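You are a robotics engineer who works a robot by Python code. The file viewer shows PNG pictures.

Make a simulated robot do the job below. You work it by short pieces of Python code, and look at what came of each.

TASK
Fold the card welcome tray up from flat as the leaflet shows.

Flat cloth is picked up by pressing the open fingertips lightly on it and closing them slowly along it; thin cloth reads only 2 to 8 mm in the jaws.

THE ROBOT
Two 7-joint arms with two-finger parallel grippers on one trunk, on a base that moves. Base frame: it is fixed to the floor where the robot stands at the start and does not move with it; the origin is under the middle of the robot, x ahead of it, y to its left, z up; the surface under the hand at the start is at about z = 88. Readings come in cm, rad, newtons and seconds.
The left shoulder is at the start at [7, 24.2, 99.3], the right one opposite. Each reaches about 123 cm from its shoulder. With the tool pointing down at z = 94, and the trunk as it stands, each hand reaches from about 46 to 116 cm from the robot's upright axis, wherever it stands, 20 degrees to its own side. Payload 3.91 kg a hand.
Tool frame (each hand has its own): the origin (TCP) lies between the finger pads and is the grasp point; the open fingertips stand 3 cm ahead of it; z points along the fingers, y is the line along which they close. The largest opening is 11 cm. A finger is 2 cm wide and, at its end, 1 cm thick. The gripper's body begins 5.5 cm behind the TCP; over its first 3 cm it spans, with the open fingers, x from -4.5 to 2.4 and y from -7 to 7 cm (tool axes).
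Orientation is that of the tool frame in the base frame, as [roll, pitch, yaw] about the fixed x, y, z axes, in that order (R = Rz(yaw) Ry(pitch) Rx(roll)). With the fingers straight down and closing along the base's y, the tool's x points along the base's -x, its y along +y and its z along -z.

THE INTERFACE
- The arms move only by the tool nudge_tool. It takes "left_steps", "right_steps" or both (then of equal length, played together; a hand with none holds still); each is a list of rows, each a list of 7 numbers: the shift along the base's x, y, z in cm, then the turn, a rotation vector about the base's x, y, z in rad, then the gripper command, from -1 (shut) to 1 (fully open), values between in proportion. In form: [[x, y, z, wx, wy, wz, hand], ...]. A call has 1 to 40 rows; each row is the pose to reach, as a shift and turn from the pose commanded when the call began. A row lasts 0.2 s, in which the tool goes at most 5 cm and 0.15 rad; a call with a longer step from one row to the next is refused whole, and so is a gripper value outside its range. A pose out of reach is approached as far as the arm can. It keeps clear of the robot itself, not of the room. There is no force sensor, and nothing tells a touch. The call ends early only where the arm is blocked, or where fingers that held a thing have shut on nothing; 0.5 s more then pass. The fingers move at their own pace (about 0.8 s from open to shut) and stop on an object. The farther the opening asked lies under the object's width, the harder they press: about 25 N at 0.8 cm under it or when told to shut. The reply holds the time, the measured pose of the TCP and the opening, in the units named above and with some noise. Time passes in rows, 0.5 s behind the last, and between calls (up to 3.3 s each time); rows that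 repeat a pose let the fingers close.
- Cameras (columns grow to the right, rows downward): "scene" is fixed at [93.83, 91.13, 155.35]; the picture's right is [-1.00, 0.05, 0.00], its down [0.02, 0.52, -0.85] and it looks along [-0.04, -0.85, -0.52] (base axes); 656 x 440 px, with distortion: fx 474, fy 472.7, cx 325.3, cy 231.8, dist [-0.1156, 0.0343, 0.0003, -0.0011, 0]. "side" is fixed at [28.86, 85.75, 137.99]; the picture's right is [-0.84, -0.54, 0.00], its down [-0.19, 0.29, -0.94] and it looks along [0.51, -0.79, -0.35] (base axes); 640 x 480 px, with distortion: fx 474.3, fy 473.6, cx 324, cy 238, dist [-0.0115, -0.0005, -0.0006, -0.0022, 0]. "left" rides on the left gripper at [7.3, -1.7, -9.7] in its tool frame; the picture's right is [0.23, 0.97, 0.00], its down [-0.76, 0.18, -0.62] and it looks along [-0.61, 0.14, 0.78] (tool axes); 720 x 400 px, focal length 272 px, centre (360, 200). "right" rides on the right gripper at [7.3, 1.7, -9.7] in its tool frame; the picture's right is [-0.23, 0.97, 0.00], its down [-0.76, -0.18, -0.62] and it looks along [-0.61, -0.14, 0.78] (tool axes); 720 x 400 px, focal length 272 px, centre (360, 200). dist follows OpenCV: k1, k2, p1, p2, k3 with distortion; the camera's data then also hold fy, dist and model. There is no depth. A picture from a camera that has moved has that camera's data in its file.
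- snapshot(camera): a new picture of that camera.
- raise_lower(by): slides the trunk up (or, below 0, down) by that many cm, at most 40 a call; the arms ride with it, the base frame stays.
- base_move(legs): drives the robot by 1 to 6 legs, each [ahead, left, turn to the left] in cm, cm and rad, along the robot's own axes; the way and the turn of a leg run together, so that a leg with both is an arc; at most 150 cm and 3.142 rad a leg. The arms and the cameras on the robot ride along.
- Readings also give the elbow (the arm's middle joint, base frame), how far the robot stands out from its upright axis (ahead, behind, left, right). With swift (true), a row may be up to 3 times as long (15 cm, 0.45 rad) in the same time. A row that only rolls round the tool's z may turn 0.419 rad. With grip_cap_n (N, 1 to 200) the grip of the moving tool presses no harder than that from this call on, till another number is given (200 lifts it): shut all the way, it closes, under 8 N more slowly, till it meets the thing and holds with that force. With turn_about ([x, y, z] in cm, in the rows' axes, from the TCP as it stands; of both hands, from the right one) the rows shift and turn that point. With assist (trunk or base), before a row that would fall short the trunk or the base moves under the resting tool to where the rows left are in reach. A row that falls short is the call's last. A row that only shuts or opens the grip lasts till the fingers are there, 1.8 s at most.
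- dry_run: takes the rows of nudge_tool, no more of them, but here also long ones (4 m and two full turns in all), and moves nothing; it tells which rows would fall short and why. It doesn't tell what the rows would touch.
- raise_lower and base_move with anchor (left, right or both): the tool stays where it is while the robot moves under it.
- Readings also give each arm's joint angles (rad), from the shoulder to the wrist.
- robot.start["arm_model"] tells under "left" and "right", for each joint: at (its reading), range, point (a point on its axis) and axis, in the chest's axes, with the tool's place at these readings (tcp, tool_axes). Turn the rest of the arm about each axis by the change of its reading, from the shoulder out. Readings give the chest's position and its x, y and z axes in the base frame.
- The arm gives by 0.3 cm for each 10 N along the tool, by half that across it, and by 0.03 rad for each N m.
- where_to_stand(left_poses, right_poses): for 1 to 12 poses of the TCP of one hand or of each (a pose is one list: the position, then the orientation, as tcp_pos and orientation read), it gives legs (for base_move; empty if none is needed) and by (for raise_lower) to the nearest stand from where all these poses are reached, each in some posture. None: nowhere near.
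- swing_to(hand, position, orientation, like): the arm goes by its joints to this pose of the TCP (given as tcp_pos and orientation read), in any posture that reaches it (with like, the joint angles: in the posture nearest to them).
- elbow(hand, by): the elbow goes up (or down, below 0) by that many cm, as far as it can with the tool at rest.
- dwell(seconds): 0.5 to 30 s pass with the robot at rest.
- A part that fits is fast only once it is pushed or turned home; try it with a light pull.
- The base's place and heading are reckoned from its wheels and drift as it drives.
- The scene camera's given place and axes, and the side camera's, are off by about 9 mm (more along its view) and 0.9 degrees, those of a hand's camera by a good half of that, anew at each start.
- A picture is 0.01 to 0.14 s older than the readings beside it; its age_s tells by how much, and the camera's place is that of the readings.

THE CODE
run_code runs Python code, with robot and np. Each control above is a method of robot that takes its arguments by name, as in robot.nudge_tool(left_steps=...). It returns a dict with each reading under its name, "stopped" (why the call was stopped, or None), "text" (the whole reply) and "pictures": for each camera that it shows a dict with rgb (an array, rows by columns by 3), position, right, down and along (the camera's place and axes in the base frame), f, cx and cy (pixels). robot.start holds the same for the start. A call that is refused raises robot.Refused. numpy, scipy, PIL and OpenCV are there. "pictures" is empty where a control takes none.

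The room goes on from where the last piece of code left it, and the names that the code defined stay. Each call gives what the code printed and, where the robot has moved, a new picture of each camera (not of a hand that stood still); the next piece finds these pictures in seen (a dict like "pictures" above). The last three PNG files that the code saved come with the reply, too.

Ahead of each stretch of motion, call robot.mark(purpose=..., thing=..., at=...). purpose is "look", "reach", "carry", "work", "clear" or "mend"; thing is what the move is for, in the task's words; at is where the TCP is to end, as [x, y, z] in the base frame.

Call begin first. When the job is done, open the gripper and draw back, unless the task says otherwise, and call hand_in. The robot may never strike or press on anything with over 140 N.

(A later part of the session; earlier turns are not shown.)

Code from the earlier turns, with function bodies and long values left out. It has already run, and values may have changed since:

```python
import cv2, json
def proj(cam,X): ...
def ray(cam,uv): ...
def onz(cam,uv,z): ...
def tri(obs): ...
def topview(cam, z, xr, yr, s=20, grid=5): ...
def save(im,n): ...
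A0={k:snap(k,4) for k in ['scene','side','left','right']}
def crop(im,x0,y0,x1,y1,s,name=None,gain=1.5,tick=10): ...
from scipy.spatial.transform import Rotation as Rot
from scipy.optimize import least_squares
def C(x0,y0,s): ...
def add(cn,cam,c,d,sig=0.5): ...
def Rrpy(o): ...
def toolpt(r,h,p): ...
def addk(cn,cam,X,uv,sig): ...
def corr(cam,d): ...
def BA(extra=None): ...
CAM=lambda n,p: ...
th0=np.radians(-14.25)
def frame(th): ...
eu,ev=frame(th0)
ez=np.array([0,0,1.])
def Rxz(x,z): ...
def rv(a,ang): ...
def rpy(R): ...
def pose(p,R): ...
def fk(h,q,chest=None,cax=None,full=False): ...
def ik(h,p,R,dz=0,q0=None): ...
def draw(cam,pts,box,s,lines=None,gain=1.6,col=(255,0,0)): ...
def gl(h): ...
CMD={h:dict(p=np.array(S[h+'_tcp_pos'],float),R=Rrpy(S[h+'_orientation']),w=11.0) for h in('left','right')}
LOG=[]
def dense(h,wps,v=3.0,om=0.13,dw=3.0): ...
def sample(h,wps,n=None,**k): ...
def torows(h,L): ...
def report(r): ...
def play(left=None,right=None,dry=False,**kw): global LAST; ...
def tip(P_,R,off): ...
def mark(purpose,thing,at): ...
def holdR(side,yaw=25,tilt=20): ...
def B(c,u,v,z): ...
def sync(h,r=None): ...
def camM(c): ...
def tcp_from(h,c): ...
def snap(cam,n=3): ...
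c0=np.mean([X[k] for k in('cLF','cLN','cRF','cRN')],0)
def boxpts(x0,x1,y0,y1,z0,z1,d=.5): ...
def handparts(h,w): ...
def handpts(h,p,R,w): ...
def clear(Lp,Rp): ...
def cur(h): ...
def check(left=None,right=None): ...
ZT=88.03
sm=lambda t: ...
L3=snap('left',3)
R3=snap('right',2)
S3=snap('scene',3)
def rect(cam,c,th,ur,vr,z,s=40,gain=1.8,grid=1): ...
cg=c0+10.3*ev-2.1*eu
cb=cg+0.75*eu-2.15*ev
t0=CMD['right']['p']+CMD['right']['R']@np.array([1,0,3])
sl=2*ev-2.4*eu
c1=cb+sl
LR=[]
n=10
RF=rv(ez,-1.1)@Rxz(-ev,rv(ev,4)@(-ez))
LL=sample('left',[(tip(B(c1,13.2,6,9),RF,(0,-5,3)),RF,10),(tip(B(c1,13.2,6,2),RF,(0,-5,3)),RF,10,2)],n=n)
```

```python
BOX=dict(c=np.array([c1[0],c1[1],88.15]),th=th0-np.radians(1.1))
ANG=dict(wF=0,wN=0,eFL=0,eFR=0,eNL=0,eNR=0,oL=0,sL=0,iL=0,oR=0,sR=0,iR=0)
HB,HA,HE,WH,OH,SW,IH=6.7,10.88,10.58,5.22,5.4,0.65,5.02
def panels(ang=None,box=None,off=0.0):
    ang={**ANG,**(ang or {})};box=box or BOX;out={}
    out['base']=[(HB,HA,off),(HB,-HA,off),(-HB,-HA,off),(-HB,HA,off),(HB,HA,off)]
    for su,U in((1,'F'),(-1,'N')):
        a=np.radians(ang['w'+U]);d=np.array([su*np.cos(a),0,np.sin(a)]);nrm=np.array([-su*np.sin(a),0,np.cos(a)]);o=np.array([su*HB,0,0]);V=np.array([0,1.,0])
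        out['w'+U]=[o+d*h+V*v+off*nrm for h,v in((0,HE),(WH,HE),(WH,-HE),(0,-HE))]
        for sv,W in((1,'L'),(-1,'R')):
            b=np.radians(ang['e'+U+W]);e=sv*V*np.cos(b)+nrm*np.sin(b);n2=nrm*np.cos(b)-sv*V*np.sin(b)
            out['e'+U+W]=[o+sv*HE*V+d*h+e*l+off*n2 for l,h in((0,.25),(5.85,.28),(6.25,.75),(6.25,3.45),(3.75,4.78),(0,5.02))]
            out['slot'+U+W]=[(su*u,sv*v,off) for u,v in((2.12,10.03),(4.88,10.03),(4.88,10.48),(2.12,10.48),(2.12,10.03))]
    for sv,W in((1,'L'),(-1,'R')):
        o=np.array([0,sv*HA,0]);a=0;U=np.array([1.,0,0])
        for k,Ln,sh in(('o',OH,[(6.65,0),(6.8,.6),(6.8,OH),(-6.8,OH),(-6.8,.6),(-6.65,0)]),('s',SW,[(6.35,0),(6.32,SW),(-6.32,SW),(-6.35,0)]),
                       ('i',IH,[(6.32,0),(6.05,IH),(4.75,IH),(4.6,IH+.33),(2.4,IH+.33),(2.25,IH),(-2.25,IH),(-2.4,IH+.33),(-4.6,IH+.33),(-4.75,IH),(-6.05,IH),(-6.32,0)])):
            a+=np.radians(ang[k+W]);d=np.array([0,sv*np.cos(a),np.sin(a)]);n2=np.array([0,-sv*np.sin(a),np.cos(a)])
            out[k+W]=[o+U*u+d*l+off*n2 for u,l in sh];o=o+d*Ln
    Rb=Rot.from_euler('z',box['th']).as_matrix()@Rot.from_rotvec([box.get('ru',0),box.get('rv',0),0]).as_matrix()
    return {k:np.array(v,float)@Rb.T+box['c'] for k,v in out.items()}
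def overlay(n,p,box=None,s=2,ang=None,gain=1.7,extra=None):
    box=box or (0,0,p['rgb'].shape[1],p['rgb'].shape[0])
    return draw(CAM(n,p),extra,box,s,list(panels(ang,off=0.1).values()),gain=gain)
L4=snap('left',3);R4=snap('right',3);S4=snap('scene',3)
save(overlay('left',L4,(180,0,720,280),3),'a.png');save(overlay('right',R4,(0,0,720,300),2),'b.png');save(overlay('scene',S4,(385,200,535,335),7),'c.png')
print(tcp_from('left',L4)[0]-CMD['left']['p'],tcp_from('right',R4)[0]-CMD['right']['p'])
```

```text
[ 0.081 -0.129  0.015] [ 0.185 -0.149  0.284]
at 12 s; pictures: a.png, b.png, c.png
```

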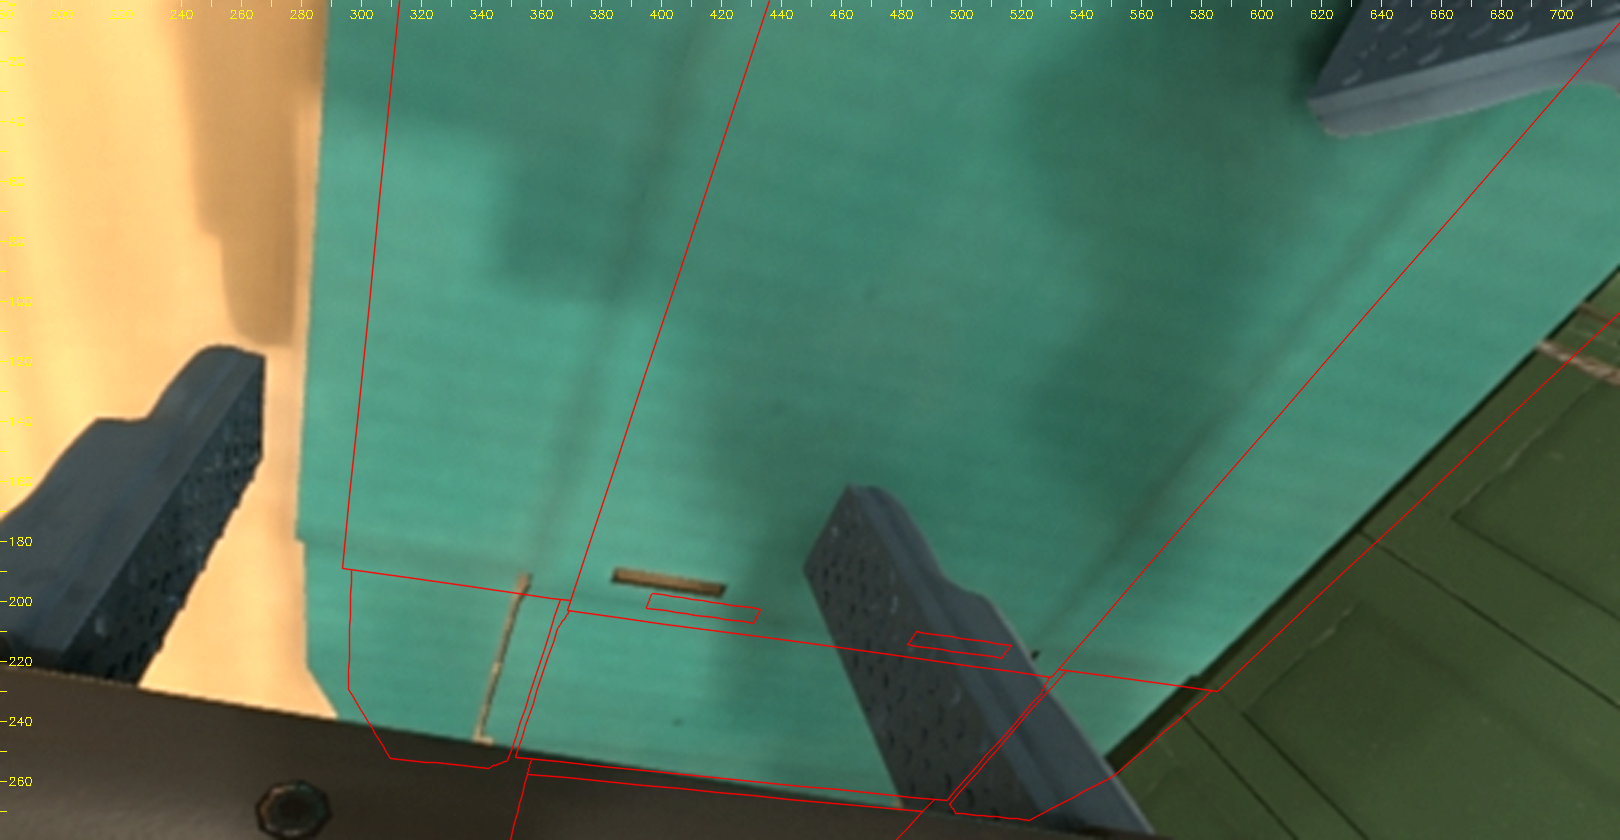

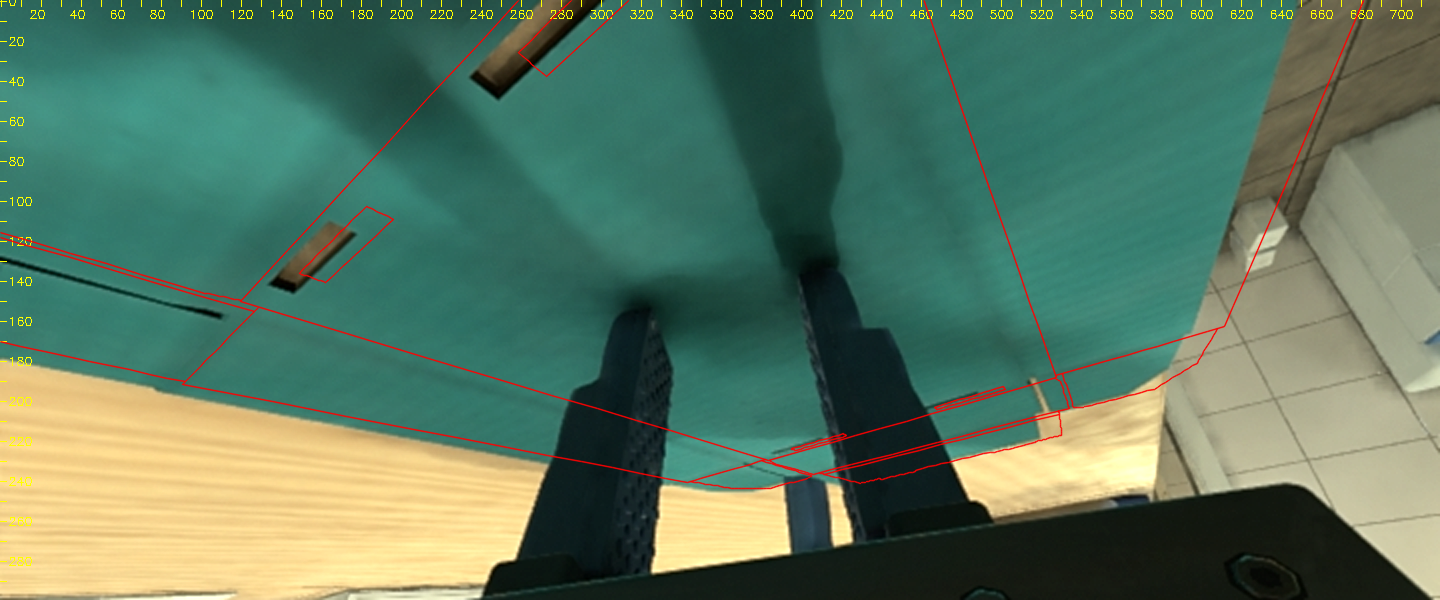

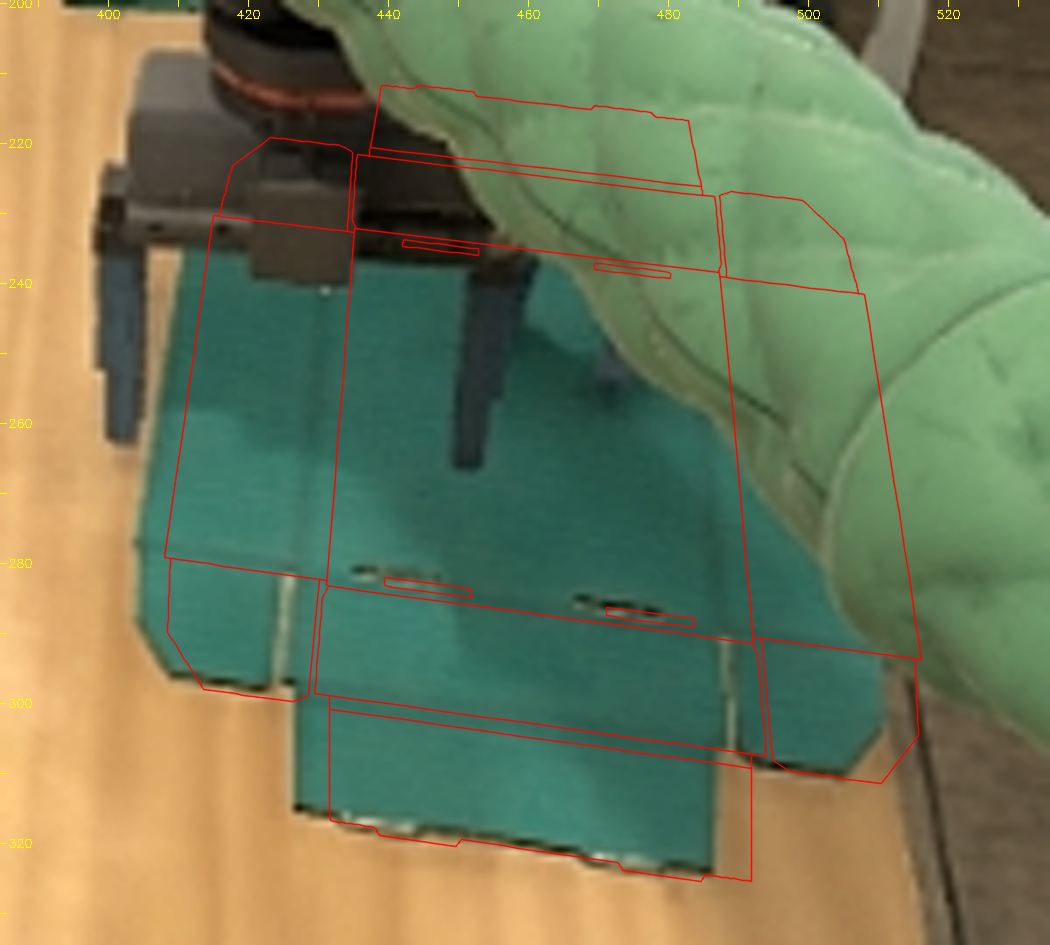

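```python
def mp(Pn,key):
    k,i=key
    return Pn[k][list(i)].mean(0) if isinstance(i,(tuple,list)) else Pn[k][i]
def fit(obs,angs=(),pose_=('x','y','th'),lines=(),off=0.1,commit=True,prior=None):
    """obs: (camname,pic,(panel,idx),uv); lines: (camname,pic,(panel,i,j),uv)"""
    cams={id(o[1]):CAM(o[0],o[1]) for o in list(obs)+list(lines)}
    def un(p):
        b=dict(BOX);b['c']=BOX['c'].copy();a={}
        for k,v in zip(pose_,p):
            if k in('x','y','z'): b['c']['xyz'.index(k)]+=v
            else: b[k]=b.get(k,0)+v/10
        for k,v in zip(angs,p[len(pose_):]): a[k]=ANG[k]+v*10
        return a,b
    def res(p):
        a,b=un(p);Pn=panels(a,b,off);r=[]
        for n,pic,key,uv in obs: r+=list((proj(cams[id(pic)],mp(Pn,key))[0]-uv)/(.6 if n in('scene','side') else 1.5))
        for n,pic,(k,i,j),uv in lines:
            c=cams[id(pic)];nr=np.cross(Pn[k][i]-c['position'],Pn[k][j]-c['position']);nr/=np.linalg.norm(nr)
            r.append(nr@ray(c,uv)*c['f']/(.6 if n in('scene','side') else 1.5))
        return np.r_[r,p*1e-2]
    s=least_squares(res,np.zeros(len(pose_)+len(angs)),loss='soft_l1');a,b=un(s.x)
    print('c',b['c'],'th',round(np.degrees(b['th']),2),{k:round(np.degrees(b[k]),1) for k in('ru','rv') if k in b},{k:round(float(v),1) for k,v in a.items()},'res',s.fun[:-len(s.x)].round(1))
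    if commit:
        global eu,ev
        BOX.update(b);ANG.update(a);eu,ev=frame(BOX['th'])
    return a,b
def O(n,pic,c,d): return [(n,pic,k,c(*v)) for k,v in (d.items() if isinstance(d,dict) else d)]
Q=(0,1,2,3)
ol=O('left',L4,C(180,0,3),{('wF',1):(295,540),('slotFL',Q):(669,582),('wN',1):(1197,676)})
ll=O('left',L4,C(180,0,3),[(('wF',1,2),(327,10)),(('wF',1,2),(308,340)),(('wN',1,2),(1618,263))])
orr=O('right',R4,C(0,0,2),{('slotFR',Q):(311,259),('wF',2):(153,390),('slotNR',0):(499,101),('slotNR',3):(470,76)})
osn=O('scene',S4,C(385,200,7),{('iL',1):(293,806),('iL',10):(712,873),('slotFL',Q):(396,574),('slotNL',Q):(619,606),('wF',1):(133,545)})
fit(ol,lines=ll,commit=False);fit(orr,commit=False);fit(osn,commit=False)
fit(ol+orr+osn,lines=ll,pose_=('x','y','z','th'),commit=False)
fit(ol+orr+osn,lines=ll)
def loc(p): 
    d=np.array(p)-BOX['c'];return np.round([d@eu,d@ev,p[2]-ZT],2)
ZT=88.05
pl,Rl=tcp_from('left',L4);print(loc(pl+Rl@[1,-5.015,3]),loc(pl+Rl@[-1,-5.015,3]),loc(pl+Rl@[0,5.015,3]))
pr,Rr=tcp_from('right',R4);print(loc(pr+Rr@[1,-2.2,3]),loc(pr+Rr@[1,2.2,3]))
```

```text
c [59.119 -1.313 88.15 ] th -15.74 {} {} res [-0.2 -0.2  0.1  0.5  0.2 -0.1 -0.1  0.3 -0.5]
c [59.149 -1.014 88.15 ] th -16.09 {} {} res [-0.6 -0.   0.3 -0.2  0.1 -0.4  0.1  0.5]
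c [59.096 -1.092 88.15 ] th -15.9 {} {} res [-0.1  0.1 -0.1 -0.9  0.2  0.5 -0.2  0.3  0.3  0.1]
c [59.113 -1.027 88.166] th -15.99 {} {} res [ 0.   1.8 -0.3  2.6 -1.4  1.8 -0.9 -0.   0.3 -0.1 -0.3 -0.8 -0.3  0.2 -0.4  0.3 -0.3 -0.6  0.1  0.7 -0.3  0.5  0.2  0.2 -1.  -0.4 -0.9]
c [59.12  -1.025 88.15 ] th -15.97 {} {} res [ 0.   1.8 -0.4  2.5 -1.5  1.8 -0.8 -0.1  0.4 -0.2 -0.3 -0.8 -0.4  0.1 -0.4  0.4 -0.4 -0.5  0.   0.8 -0.4  0.6  0.1  0.3 -1.  -0.3 -0.8]
[12.25  5.49  2.  ] [12.24  7.49  2.  ] [2.24 6.45 2.69]
[ 0.32 -4.63  0.22] [-3.71 -2.86  0.2 ]
at 12 s; pictures: none, as the robot has not moved
```

```python
def W(u,v,z): return np.array([BOX['c'][0],BOX['c'][1],ZT])+u*eu+v*ev+z*ez
CMD['left']['p']=CMD['left']['p']+np.array([.1,-.1,.01]);CMD['left']['R']=rv(ez,-.4)@CMD['left']['R']
RF=Rxz(-ev,rv(ev,4)@(-ez))
def FT(u,v,z,w=10,wc=None): return (tip(W(u,v,z),RF,(0,-w/2,3)),RF,w if wc is None else wc)
hold=(CMD['right']['p']-0.25*ez,CMD['right']['R'],3.5)
for v in(3,4,5): print(v,[round(clear(FT(u,v,z),hold),1) for u,z in((12,0),(10.5,3.5),(7,4),(5,2.5))])
LL=sample('left',[FT(12.45,4,0.7)+(1.2,),FT(12.35,4,0.0)+(.35,),FT(11.95,4,0.0)+(.25,)])
LR=sample('right',[hold],n=3)
check(LL,LR)
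mark('reach','far long wall of the tray',LL[-1][0])
r5=play(LL,LR)
L5=snap('left',3);save(overlay('left',L5,(200,60,440,260),5),'a.png')
pl,Rl=tcp_from('left',L5);print(loc(pl+Rl@[0,-5.015,3]))
```

```text
3 [np.float64(4.1), np.float64(4.2), np.float64(3.5), np.float64(1.9)]
4 [np.float64(4.2), np.float64(4.5), np.float64(3.8), np.float64(2.1)]
5 [np.float64(4.5), np.float64(5.0), np.float64(4.2), np.float64(2.5)]
hand gap [5.5 5.  4.7 4.6 4.4 4.2]
lowest [np.float64(-0.07), np.float64(-0.32)]
left [66.96, 0.85, 91.56] err(u,v,z) [-0.15 -0.04  0.17] rot [ 0.001 -0.     0.004] w 10.03 q [ 1.63  0.55 -1.65  1.94 -1.48  1.54 -0.45] elb [ 55.  49. 114.]
right [55.94, -4.46, 91.36] err(u,v,z) [0.06 0.04 0.53] rot [ 0.002 -0.001 -0.004] w 3.48 q [ 1.56  0.83 -1.64  2.42 -2.01  1.14 -2.34] elb [ 46. -62. 111.]
t 13.9 stopped None
[11.88  4.    0.18]
at 14 s; pictures: scene, left, side, a.png
```

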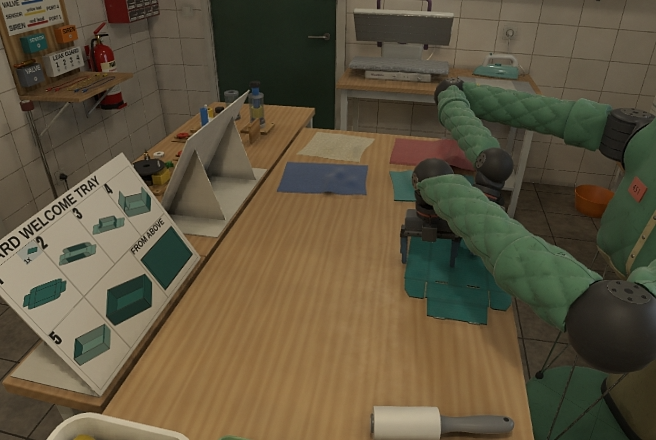

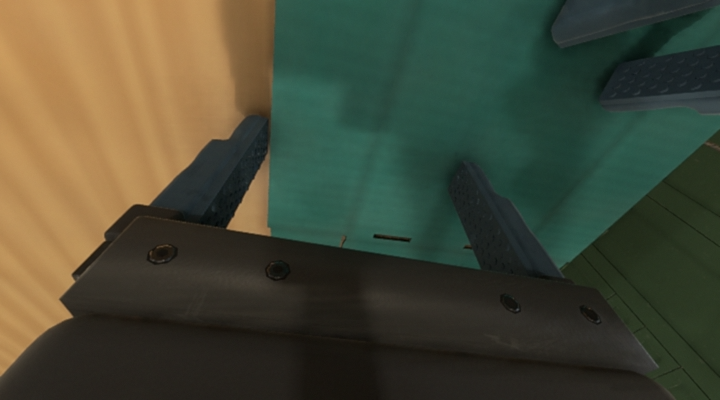

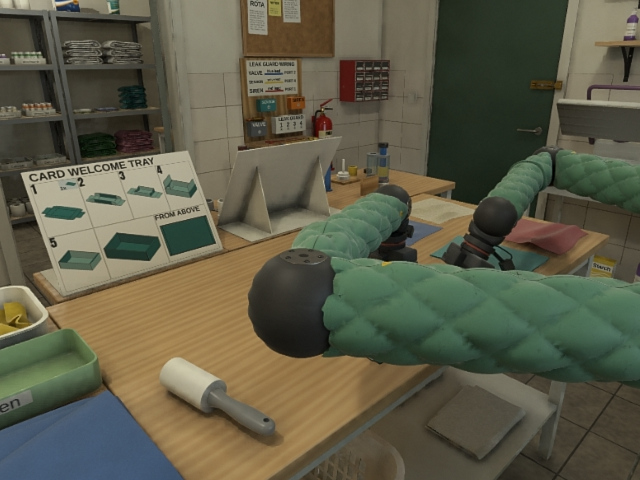

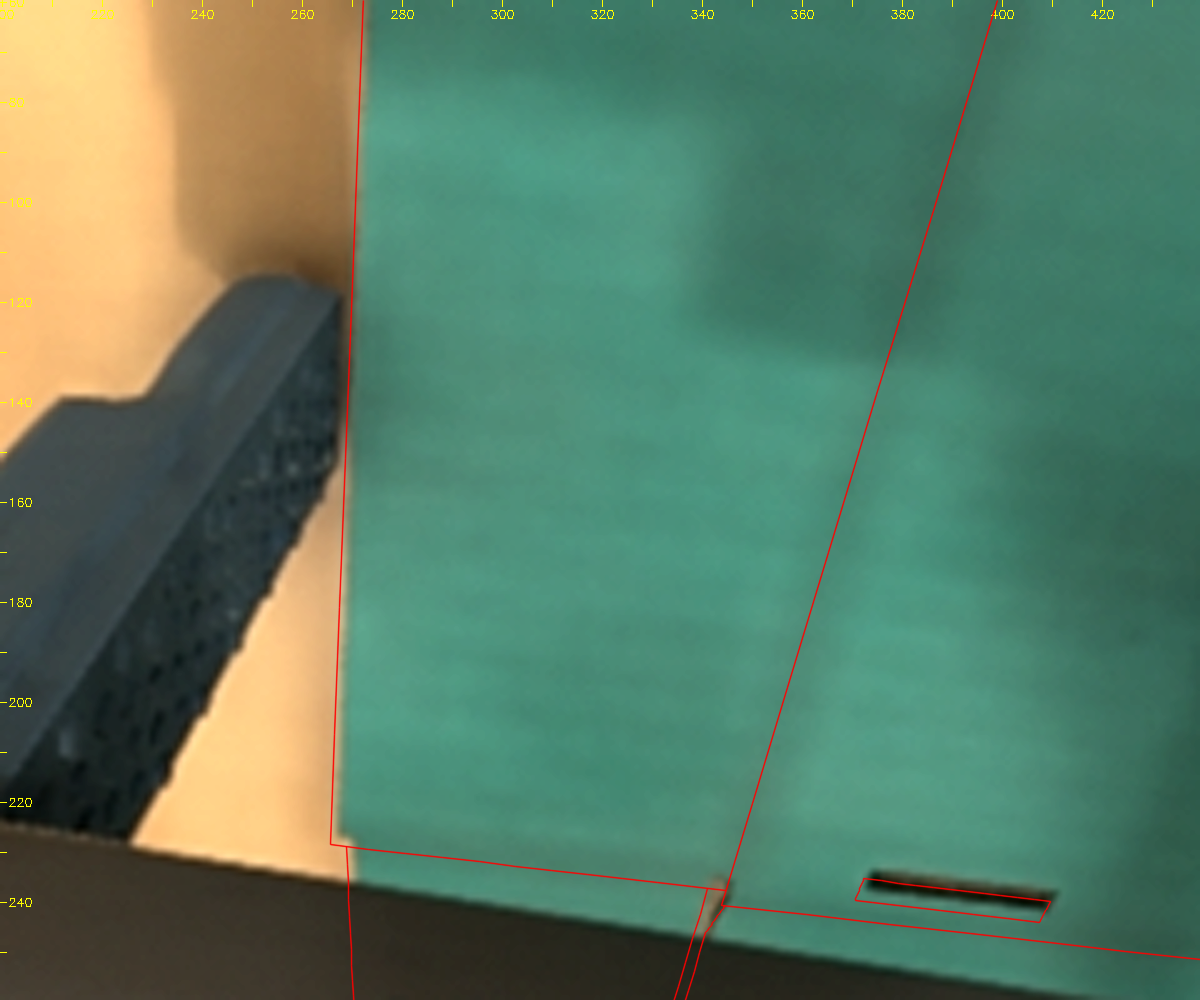

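```python
LL=[FT(11.93,4,0.08,10,9.0)]*4
mark('work','far long wall of the tray',LL[-1][0])
r6=play(LL,grip_cap_n=3)
L6=snap('left',3);save(np.hstack([crop(p['rgb'],230,90,320,250,6) for p in(L5,L6)]),'a.png')
pl,Rl=tcp_from('left',L6);print(loc(pl+Rl@[0,-r6['left_gripper_width']/2,3]))
```

```text
left [66.98, 0.89, 91.5] err(u,v,z) [-0.12  0.    0.03] rot [ 0.001 -0.005  0.005] w 8.93 q [ 1.63  0.55 -1.65  1.95 -1.49  1.54 -0.45] elb [ 55.  49. 114.]
right [55.9, -4.45, 91.36] err(u,v,z) [0.02 0.04 0.53] rot [ 0.003 -0.001 -0.004] w 3.42 q [ 1.56  0.83 -1.64  2.42 -2.01  1.14 -2.34] elb [ 46. -62. 111.]
t 15.4 stopped None
[11.19  4.13  0.33]
at 15 s; pictures: scene, left, side, a.png
```

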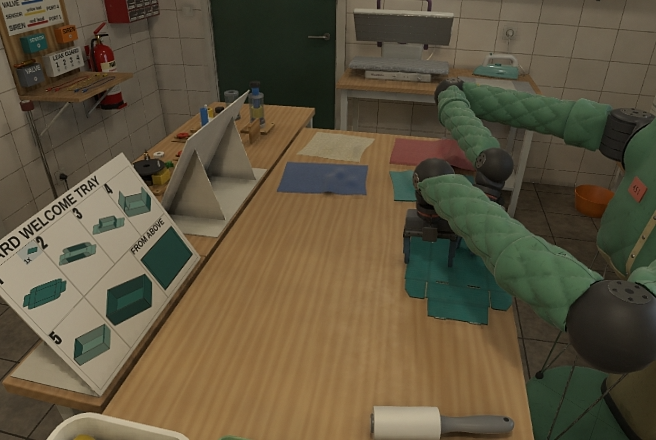

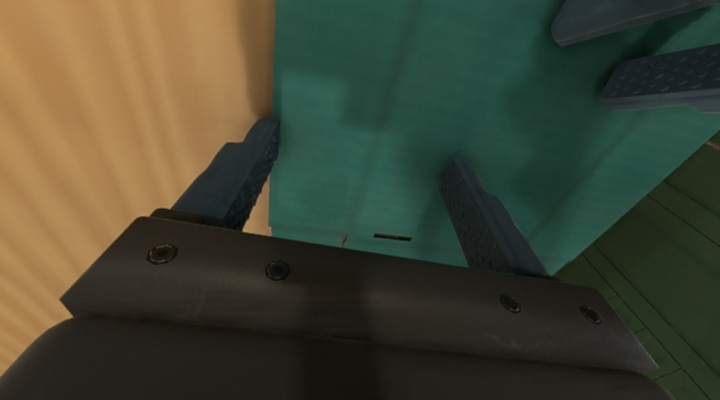

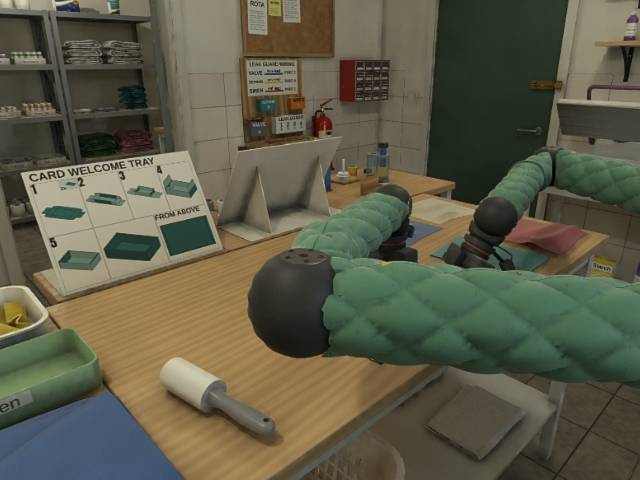

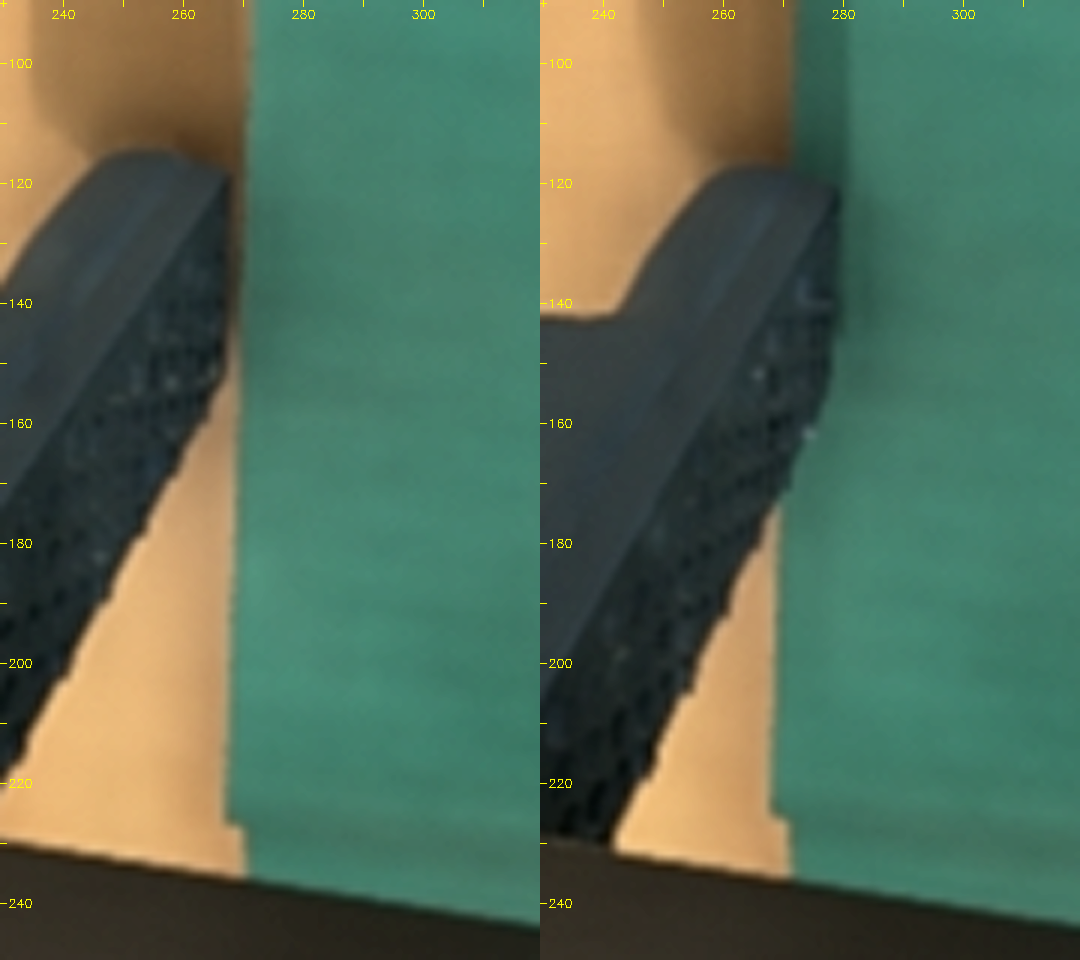

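```python
ch=[0.95,-0.08,111.2];cax=[[1,0,-0.0087],[0,1,0.0005],[0.0087,-0.0005,1]]
for r in LOG:
    print(r['time'],r['chest position'],r['chest axes'][2],r['trunk travel left (down, up)'],[ (fk(h,r[h+'_joint angles'],ch,cax)[0].round(2),(np.array(r[h+'_tcp_pos'])-fk(h,r[h+'_joint angles'],ch,cax)[0]).round(2)) for h in('left','right')])
from scipy.ndimage import map_coordinates,gaussian_filter
def green(p):
    a=p['rgb'].astype(float);return gaussian_filter((a[...,1]-a[...,0]),0.6)
def edgepts(n,p,key,N=8,rng=5,t0=.1,t1=.9,ang=None,thr=4,off=0.1):
    k,i,j=key;Pn=panels(ang,off=off)[k];c=CAM(n,p);G=green(p);out=[]
    for t in np.linspace(t0,t1,N):
        X_=Pn[i]+(Pn[j]-Pn[i])*t
        if (X_-c['position'])@c['along']<2: continue
        a,b=proj(c,[X_,X_+(Pn[j]-Pn[i])*.01]);d=(b-a)/np.linalg.norm(b-a);nr=np.array([-d[1],d[0]])
        if not(rng<a[0]<G.shape[1]-rng and rng<a[1]<G.shape[0]-rng): continue
        s=np.arange(-rng,rng+.01,.1)
        pr=np.mean([map_coordinates(G,((a+d*q)[None]+s[:,None]*nr)[:,::-1].T,order=3,prefilter=False) for q in(-2,-1,0,1,2)],0)
        g=np.abs(np.gradient(pr,.1));m=g.argmax()
        if g[m]>thr and 3<m<len(s)-4: out.append((n,p,key,tuple(a+s[m]*nr)))
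    return out
def blob(p,uv,r=(28,8)):
    G=green(p);x,y=int(uv[0]),int(uv[1]);A=G[y-r[1]:y+r[1]+1,x-r[0]:x+r[0]+1];w=np.clip(np.median(A)*.75-A,0,None)
    yy,xx=np.mgrid[y-r[1]:y+r[1]+1,x-r[0]:x+r[0]+1];return ((w*xx).sum()/w.sum(),(w*yy).sum()/w.sum())
def leftfit(p,uv):
    ln=edgepts('left',p,('wF',1,2),14,t0=.02,t1=.7);ln=[l for l in ln if not 105<l[3][1]<185]
    ln+=[l for l in edgepts('left',p,('wN',1,2),8,t0=.15,t1=.7) if 130<l[3][1]<250]
    return fit([('left',p,('slotFL',Q),blob(p,uv,(24,6)))],lines=ln,pose_=('x','y','z','th'),commit=False)
for p,uv in((L4,(402,194)),(L5,(392,237)),(L6,(392,236))):
    a,b=leftfit(p,uv);print('tcp above card top',tcp_from('left',p)[0][2]-b['c'][2]-.1, blob(p,uv,(24,6)))
```

```text
5.3 [0.95, -0.13, 111.32] [0.0086, -0.0007, 1.0] [-55.8, 38.2] [(array([ 61.48,  15.  , 114.83]), array([ 0.91, -0.17, -0.49])), (array([ 56.99, -16.82,  95.58]), array([ 0.74, -0.1 , -0.38]))]
6.7 [0.88, 0.06, 111.14] [0.0077, -0.0002, 1.0] [-55.8, 38.2] [(array([ 61.6 ,  15.04, 114.98]), array([ 0.76, -0.11, -0.64])), (array([ 57.14, -17.07,  91.99]), array([ 0.64,  0.06, -0.62]))]
9.0 [0.98, 0.03, 111.18] [0.0088, -0.0002, 1.0] [-55.8, 38.2] [(array([ 67.25,   9.73, 106.33]), array([ 0.85,  0.03, -0.64])), (array([57.15, -6.82, 92.01]), array([ 0.68, -0.01, -0.55]))]
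12.2 [1.0, -0.15, 111.29] [0.009, -0.0011, 1.0] [-55.8, 38.2] [(array([67.22,  3.29, 93.97]), array([ 0.89, -0.1 , -0.59])), (array([55.3 , -4.45, 91.88]), array([ 0.65, -0.01, -0.51]))]
13.9 [0.94, -0.1, 111.3] [0.0083, -0.0012, 1.0] [-55.8, 38.2] [(array([66.41,  1.04, 92.12]), array([ 0.55, -0.19, -0.56])), (array([55.26, -4.41, 91.8 ]), array([ 0.68, -0.05, -0.44]))]
15.4 [0.94, -0.08, 111.3] [0.0083, -0.001, 1.0] [-55.8, 38.2] [(array([66.21,  0.98, 92.23]), array([ 0.77, -0.09, -0.73])), (array([55.21, -4.47, 91.83]), array([ 0.69,  0.02, -0.47]))]
c [59.074 -1.304 88.154] th -16.29 {} {} res [ 0.2  0.1  0.2  0.   0.  -0.2  0.2  0.1 -0.  -0.1]
tcp above card top 5.132689096288013 (np.float64(401.9021313067336), np.float64(193.6848093996511))
c [59.017 -1.253 88.159] th -15.72 {} {} res [ 0.2  0.1  0.   0.1 -0.  -0.  -0.   0.1  0.2  0.2  0.1 -0.  -0.1 -0.1]
tcp above card top 3.315280030483828 (np.float64(392.05219424924877), np.float64(237.50073430258882))
c [58.919 -1.115 88.147] th -15.46 {} {} res [ 0.5  0.2  0.1  0.2  0.1  0.  -0.1 -0.  -0.   0.2  0.2  0.1 -0.  -0.  -0. ]
tcp above card top 3.409128788135257 (np.float64(391.79620206592614), np.float64(236.62219583549074))
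at 15 s; pictures: none, as the robot has not moved
```

```python
RF=Rxz(-ev,rv(ev,2)@(-ez))
LL=[FT(12.15,4,0.15,10),FT(12.3,4,0.15,10),FT(12.3,4,0.05,10),FT(12.25,4,-0.1,10),FT(12.2,4,-0.2,10)]
mark('mend','far long wall of the tray',LL[-1][0])
r7=play(LL)
L7=snap('left',3);save(np.hstack([crop(p['rgb'],230,90,320,250,6) for p in(L5,L7)]),'a.png')
def padstate(p,r,uv):
    a,b=leftfit(p,uv);pl,Rl=tcp_from('left',p);t=pl+Rl@[0,-r['left_gripper_width']/2,3]
    print('pad edge u',(t-b['c'])@frame(b['th'])[0],'above card top',t[2]-b['c'][2]-.1,'abs',t[2])
uv=proj(CAM('left',L7),panels(off=.1)['slotFL'][:4].mean(0))[0]+[1,-2];padstate(L7,r7,blob(L7,uv))
padstate(L5,r5,(392,237));padstate(L6,r6,(392,236))
```

```text
left [67.17, 0.82, 91.09] err(u,v,z) [-0.08 -0.01  0.07] rot [0.002 0.002 0.004] w 10.03 q [ 1.63  0.55 -1.65  1.96 -1.52  1.52 -0.44] elb [ 55.  49. 114.]
right [55.9, -4.45, 91.36] err(u,v,z) [0.02 0.04 0.53] rot [ 0.003 -0.001 -0.004] w 3.42 q [ 1.56  0.83 -1.64  2.42 -2.01  1.14 -2.34] elb [ 46. -62. 111.]
t 16.6 stopped None
c [59.036 -1.287 88.092] th -15.48 {} {} res [-0.1 -0.1  0.  -0.1 -0.1  0.   0.   0.1 -0.   0.   0.   0.  -0.1 -0.1]
pad edge u 12.240770012200374 above card top -0.1925381542774062 abs 87.99923132203438
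c [59.017 -1.253 88.159] th -15.72 {} {} res [ 0.2  0.1  0.   0.1 -0.  -0.  -0.   0.1  0.2  0.2  0.1 -0.  -0.1 -0.1]
pad edge u 11.939341030854886 above card top -0.027523674200386955 abs 88.2313074268551
c [58.919 -1.115 88.147] th -15.46 {} {} res [ 0.5  0.2  0.1  0.2  0.1  0.  -0.1 -0.  -0.   0.2  0.2  0.1 -0.  -0.  -0. ]
pad edge u 11.396232671750907 above card top 0.13066354377827735 abs 88.37747543413641
at 17 s; pictures: scene, left, side, a.png
```

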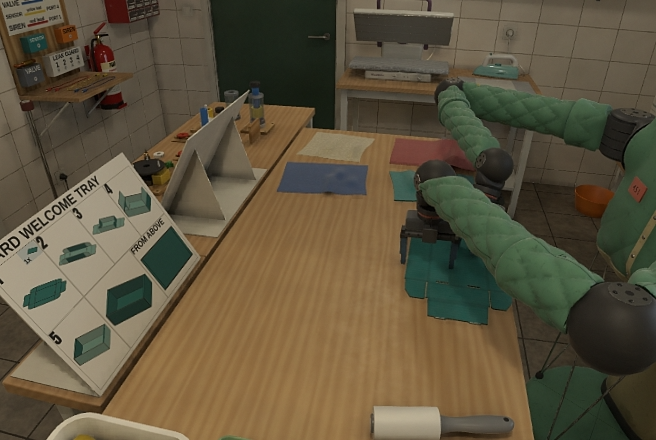

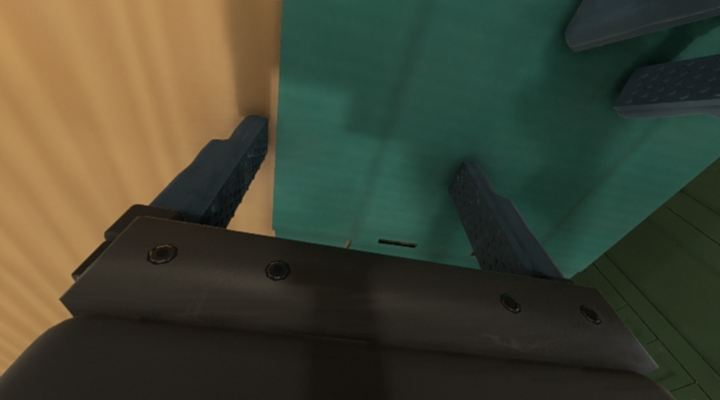

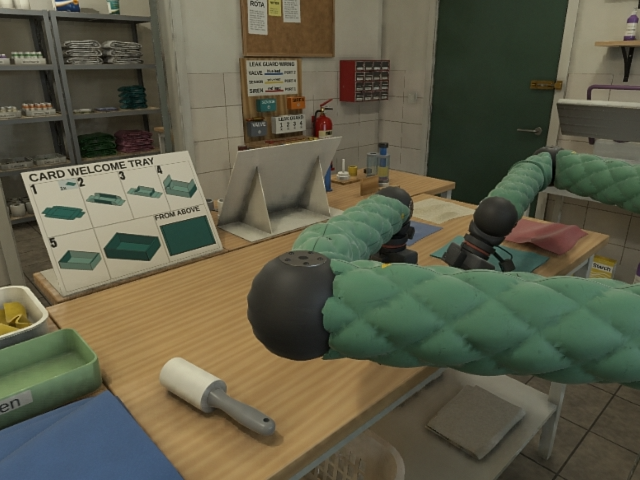

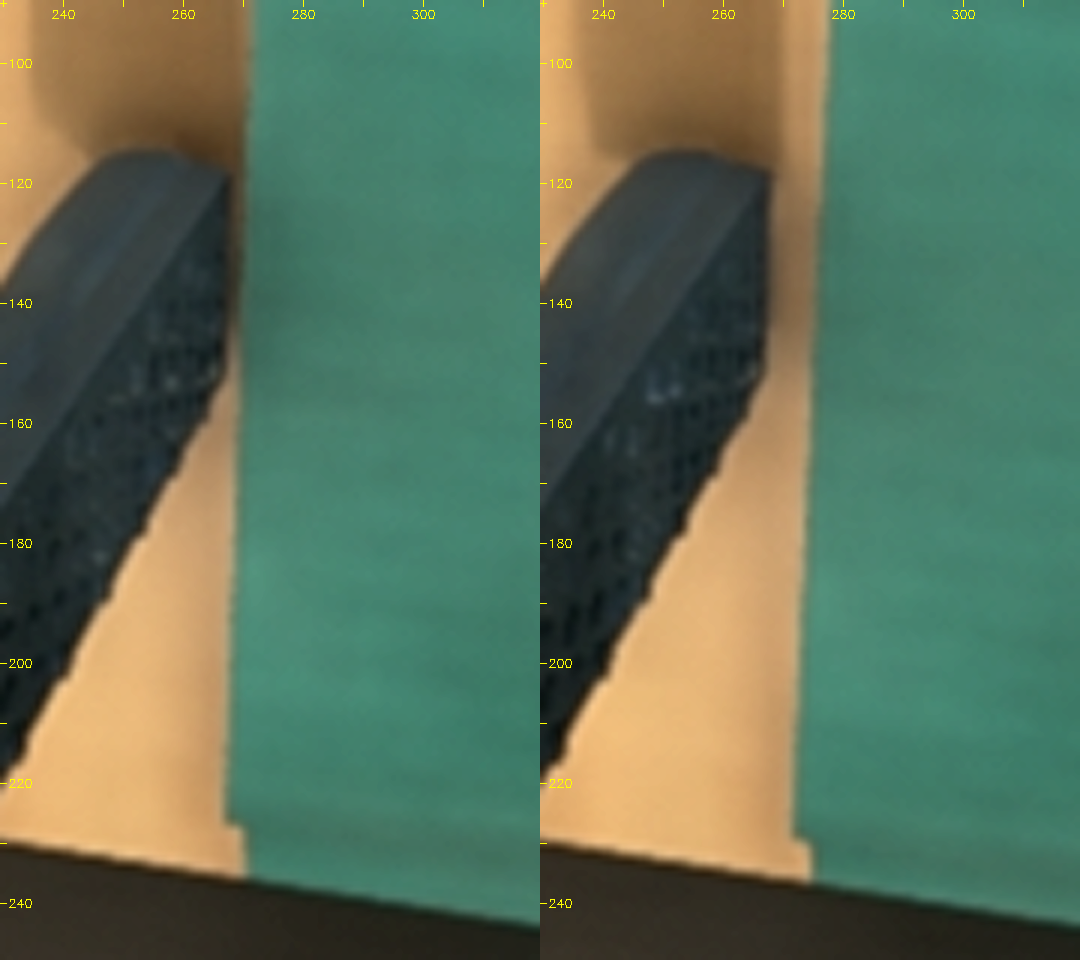

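```python
LL=[FT(12.2,4,-0.2,10,8.2)]
mark('work','far long wall of the tray',LL[-1][0])
r8=play(LL,grip_cap_n=3)
L8=snap('left',3);save(np.hstack([crop(p['rgb'],230,90,320,250,6) for p in(L7,L8)]),'a.png')
padstate(L8,r8,blob(L8,uv))
```

```text
left [67.22, 0.81, 91.13] err(u,v,z) [-0.03 -0.01  0.11] rot [ 0.    -0.006  0.005] w 8.86 q [ 1.63  0.55 -1.65  1.96 -1.52  1.52 -0.44] elb [ 55.  49. 114.]
right [55.91, -4.55, 91.37] err(u,v,z) [ 0.06 -0.05  0.54] rot [ 0.011 -0.005 -0.003] w 3.42 q [ 1.56  0.84 -1.64  2.42 -2.02  1.13 -2.34] elb [ 46. -62. 111.]
t 21.8 stopped None
c [58.937 -1.178 88.153] th -15.34 {} {} res [ 0.1  0.  -0.   0.   0.  -0.  -0.   0.   0.1  0.  -0.  -0.1]
pad edge u 11.84752137190549 above card top -0.18354982050221338 abs 88.06965178645335
at 22 s; pictures: scene, left, side, a.png
```

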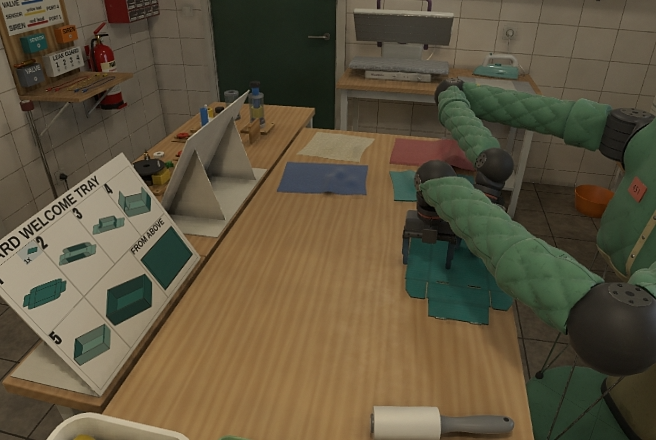

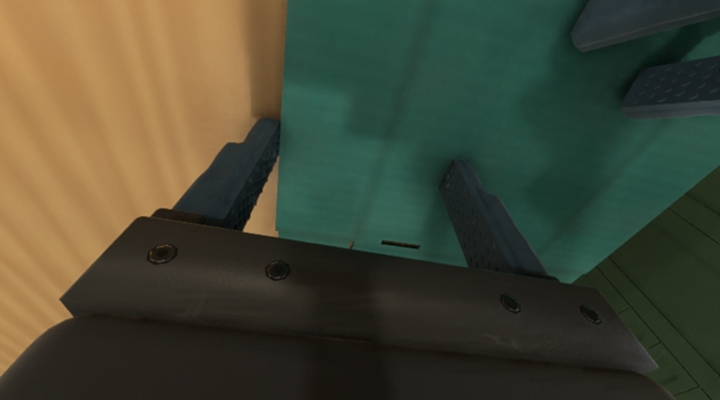

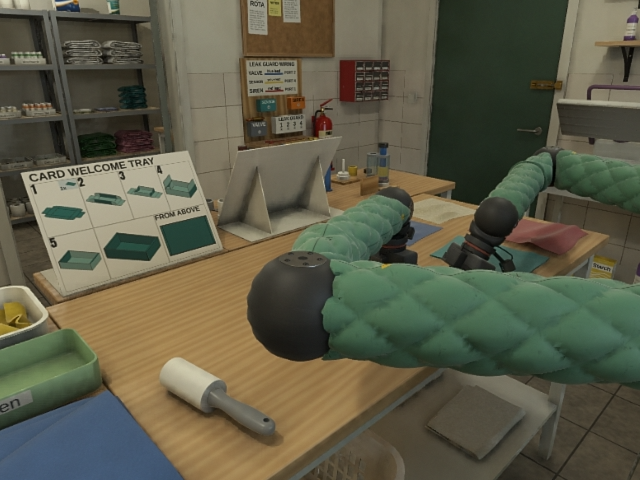

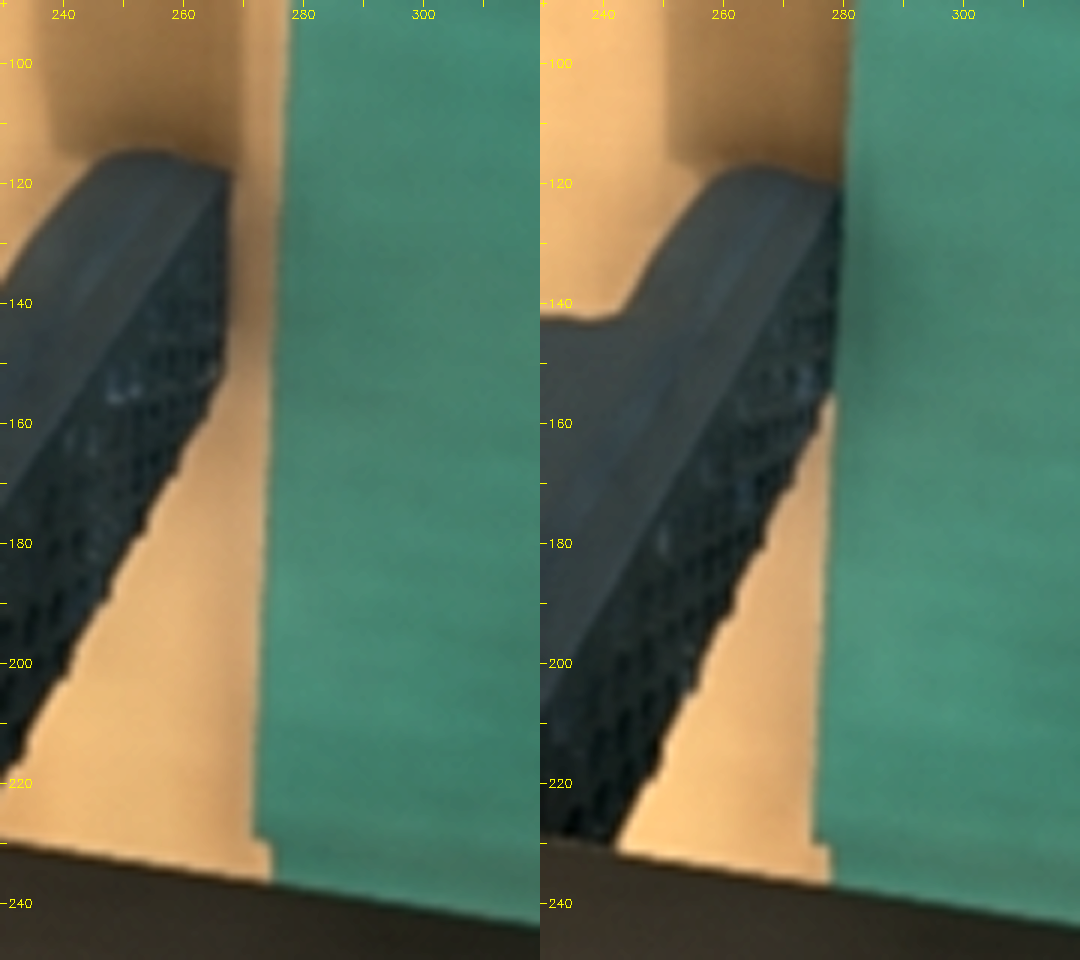

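```python
LL=[FT(6.41+5.22*np.cos(np.radians(a)),4,-0.2+5.22*np.sin(np.radians(a)),8.86,8.2) for a in(3,8,15,22,30)]
mark('work','far long wall of the tray',LL[-1][0])
r9=play(LL,grip_cap_n=3.5)
```

```text
left [66.25, 0.93, 93.8] err(u,v,z) [-0.29 -0.16  0.19] rot [ 0.    -0.004  0.005] w 8.12 q [ 1.66  0.56 -1.63  1.98 -1.49  1.54 -0.43] elb [ 54.  50. 115.]
right [55.9, -4.55, 91.37] err(u,v,z) [ 0.05 -0.05  0.54] rot [ 0.011 -0.004  0.001] w 3.42 q [ 1.56  0.84 -1.64  2.42 -2.01  1.13 -2.35] elb [ 46. -62. 111.]
t 24.4 stopped None
at 24 s; pictures: scene, left, side
```

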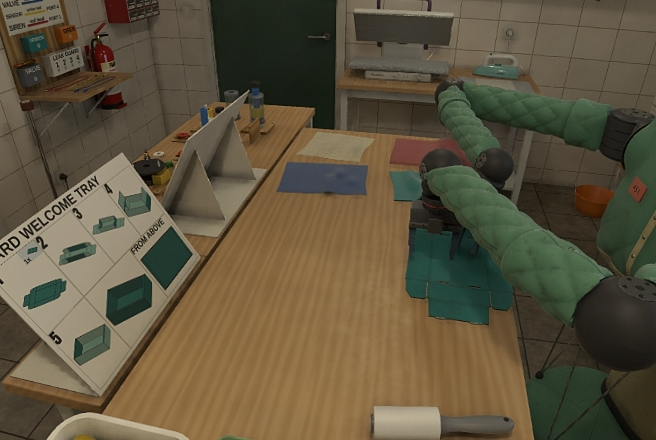

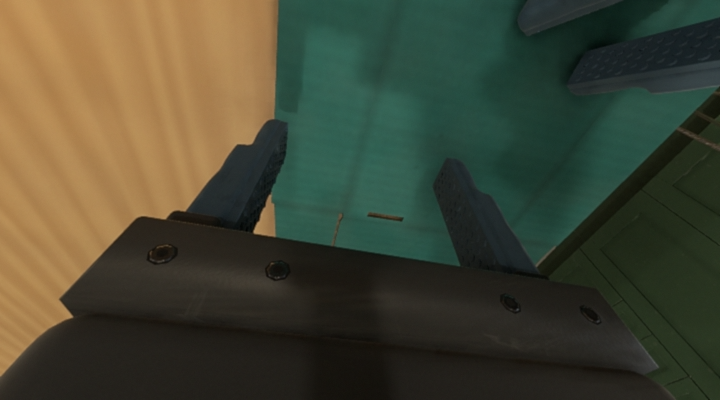

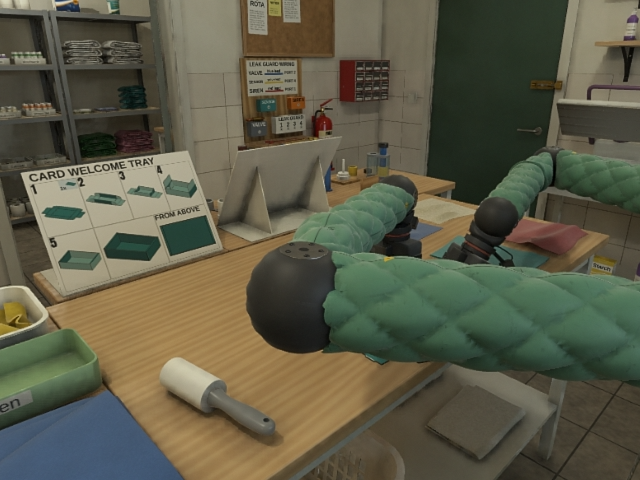

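```python
L9=snap('left',3);R9=snap('right',3);S9=snap('scene',3)
save(overlay('left',L9,(180,0,720,280),3),'a.png');save(np.vstack([overlay('right',R9,(0,0,720,300),2),overlay('right',R4,(0,0,720,300),2)]),'b.png');save(np.hstack([overlay('scene',p,(385,220,525,335),6) for p in(S4,S9)]),'c.png')
```

```text
at 24 s; pictures: a.png, b.png, c.png
```

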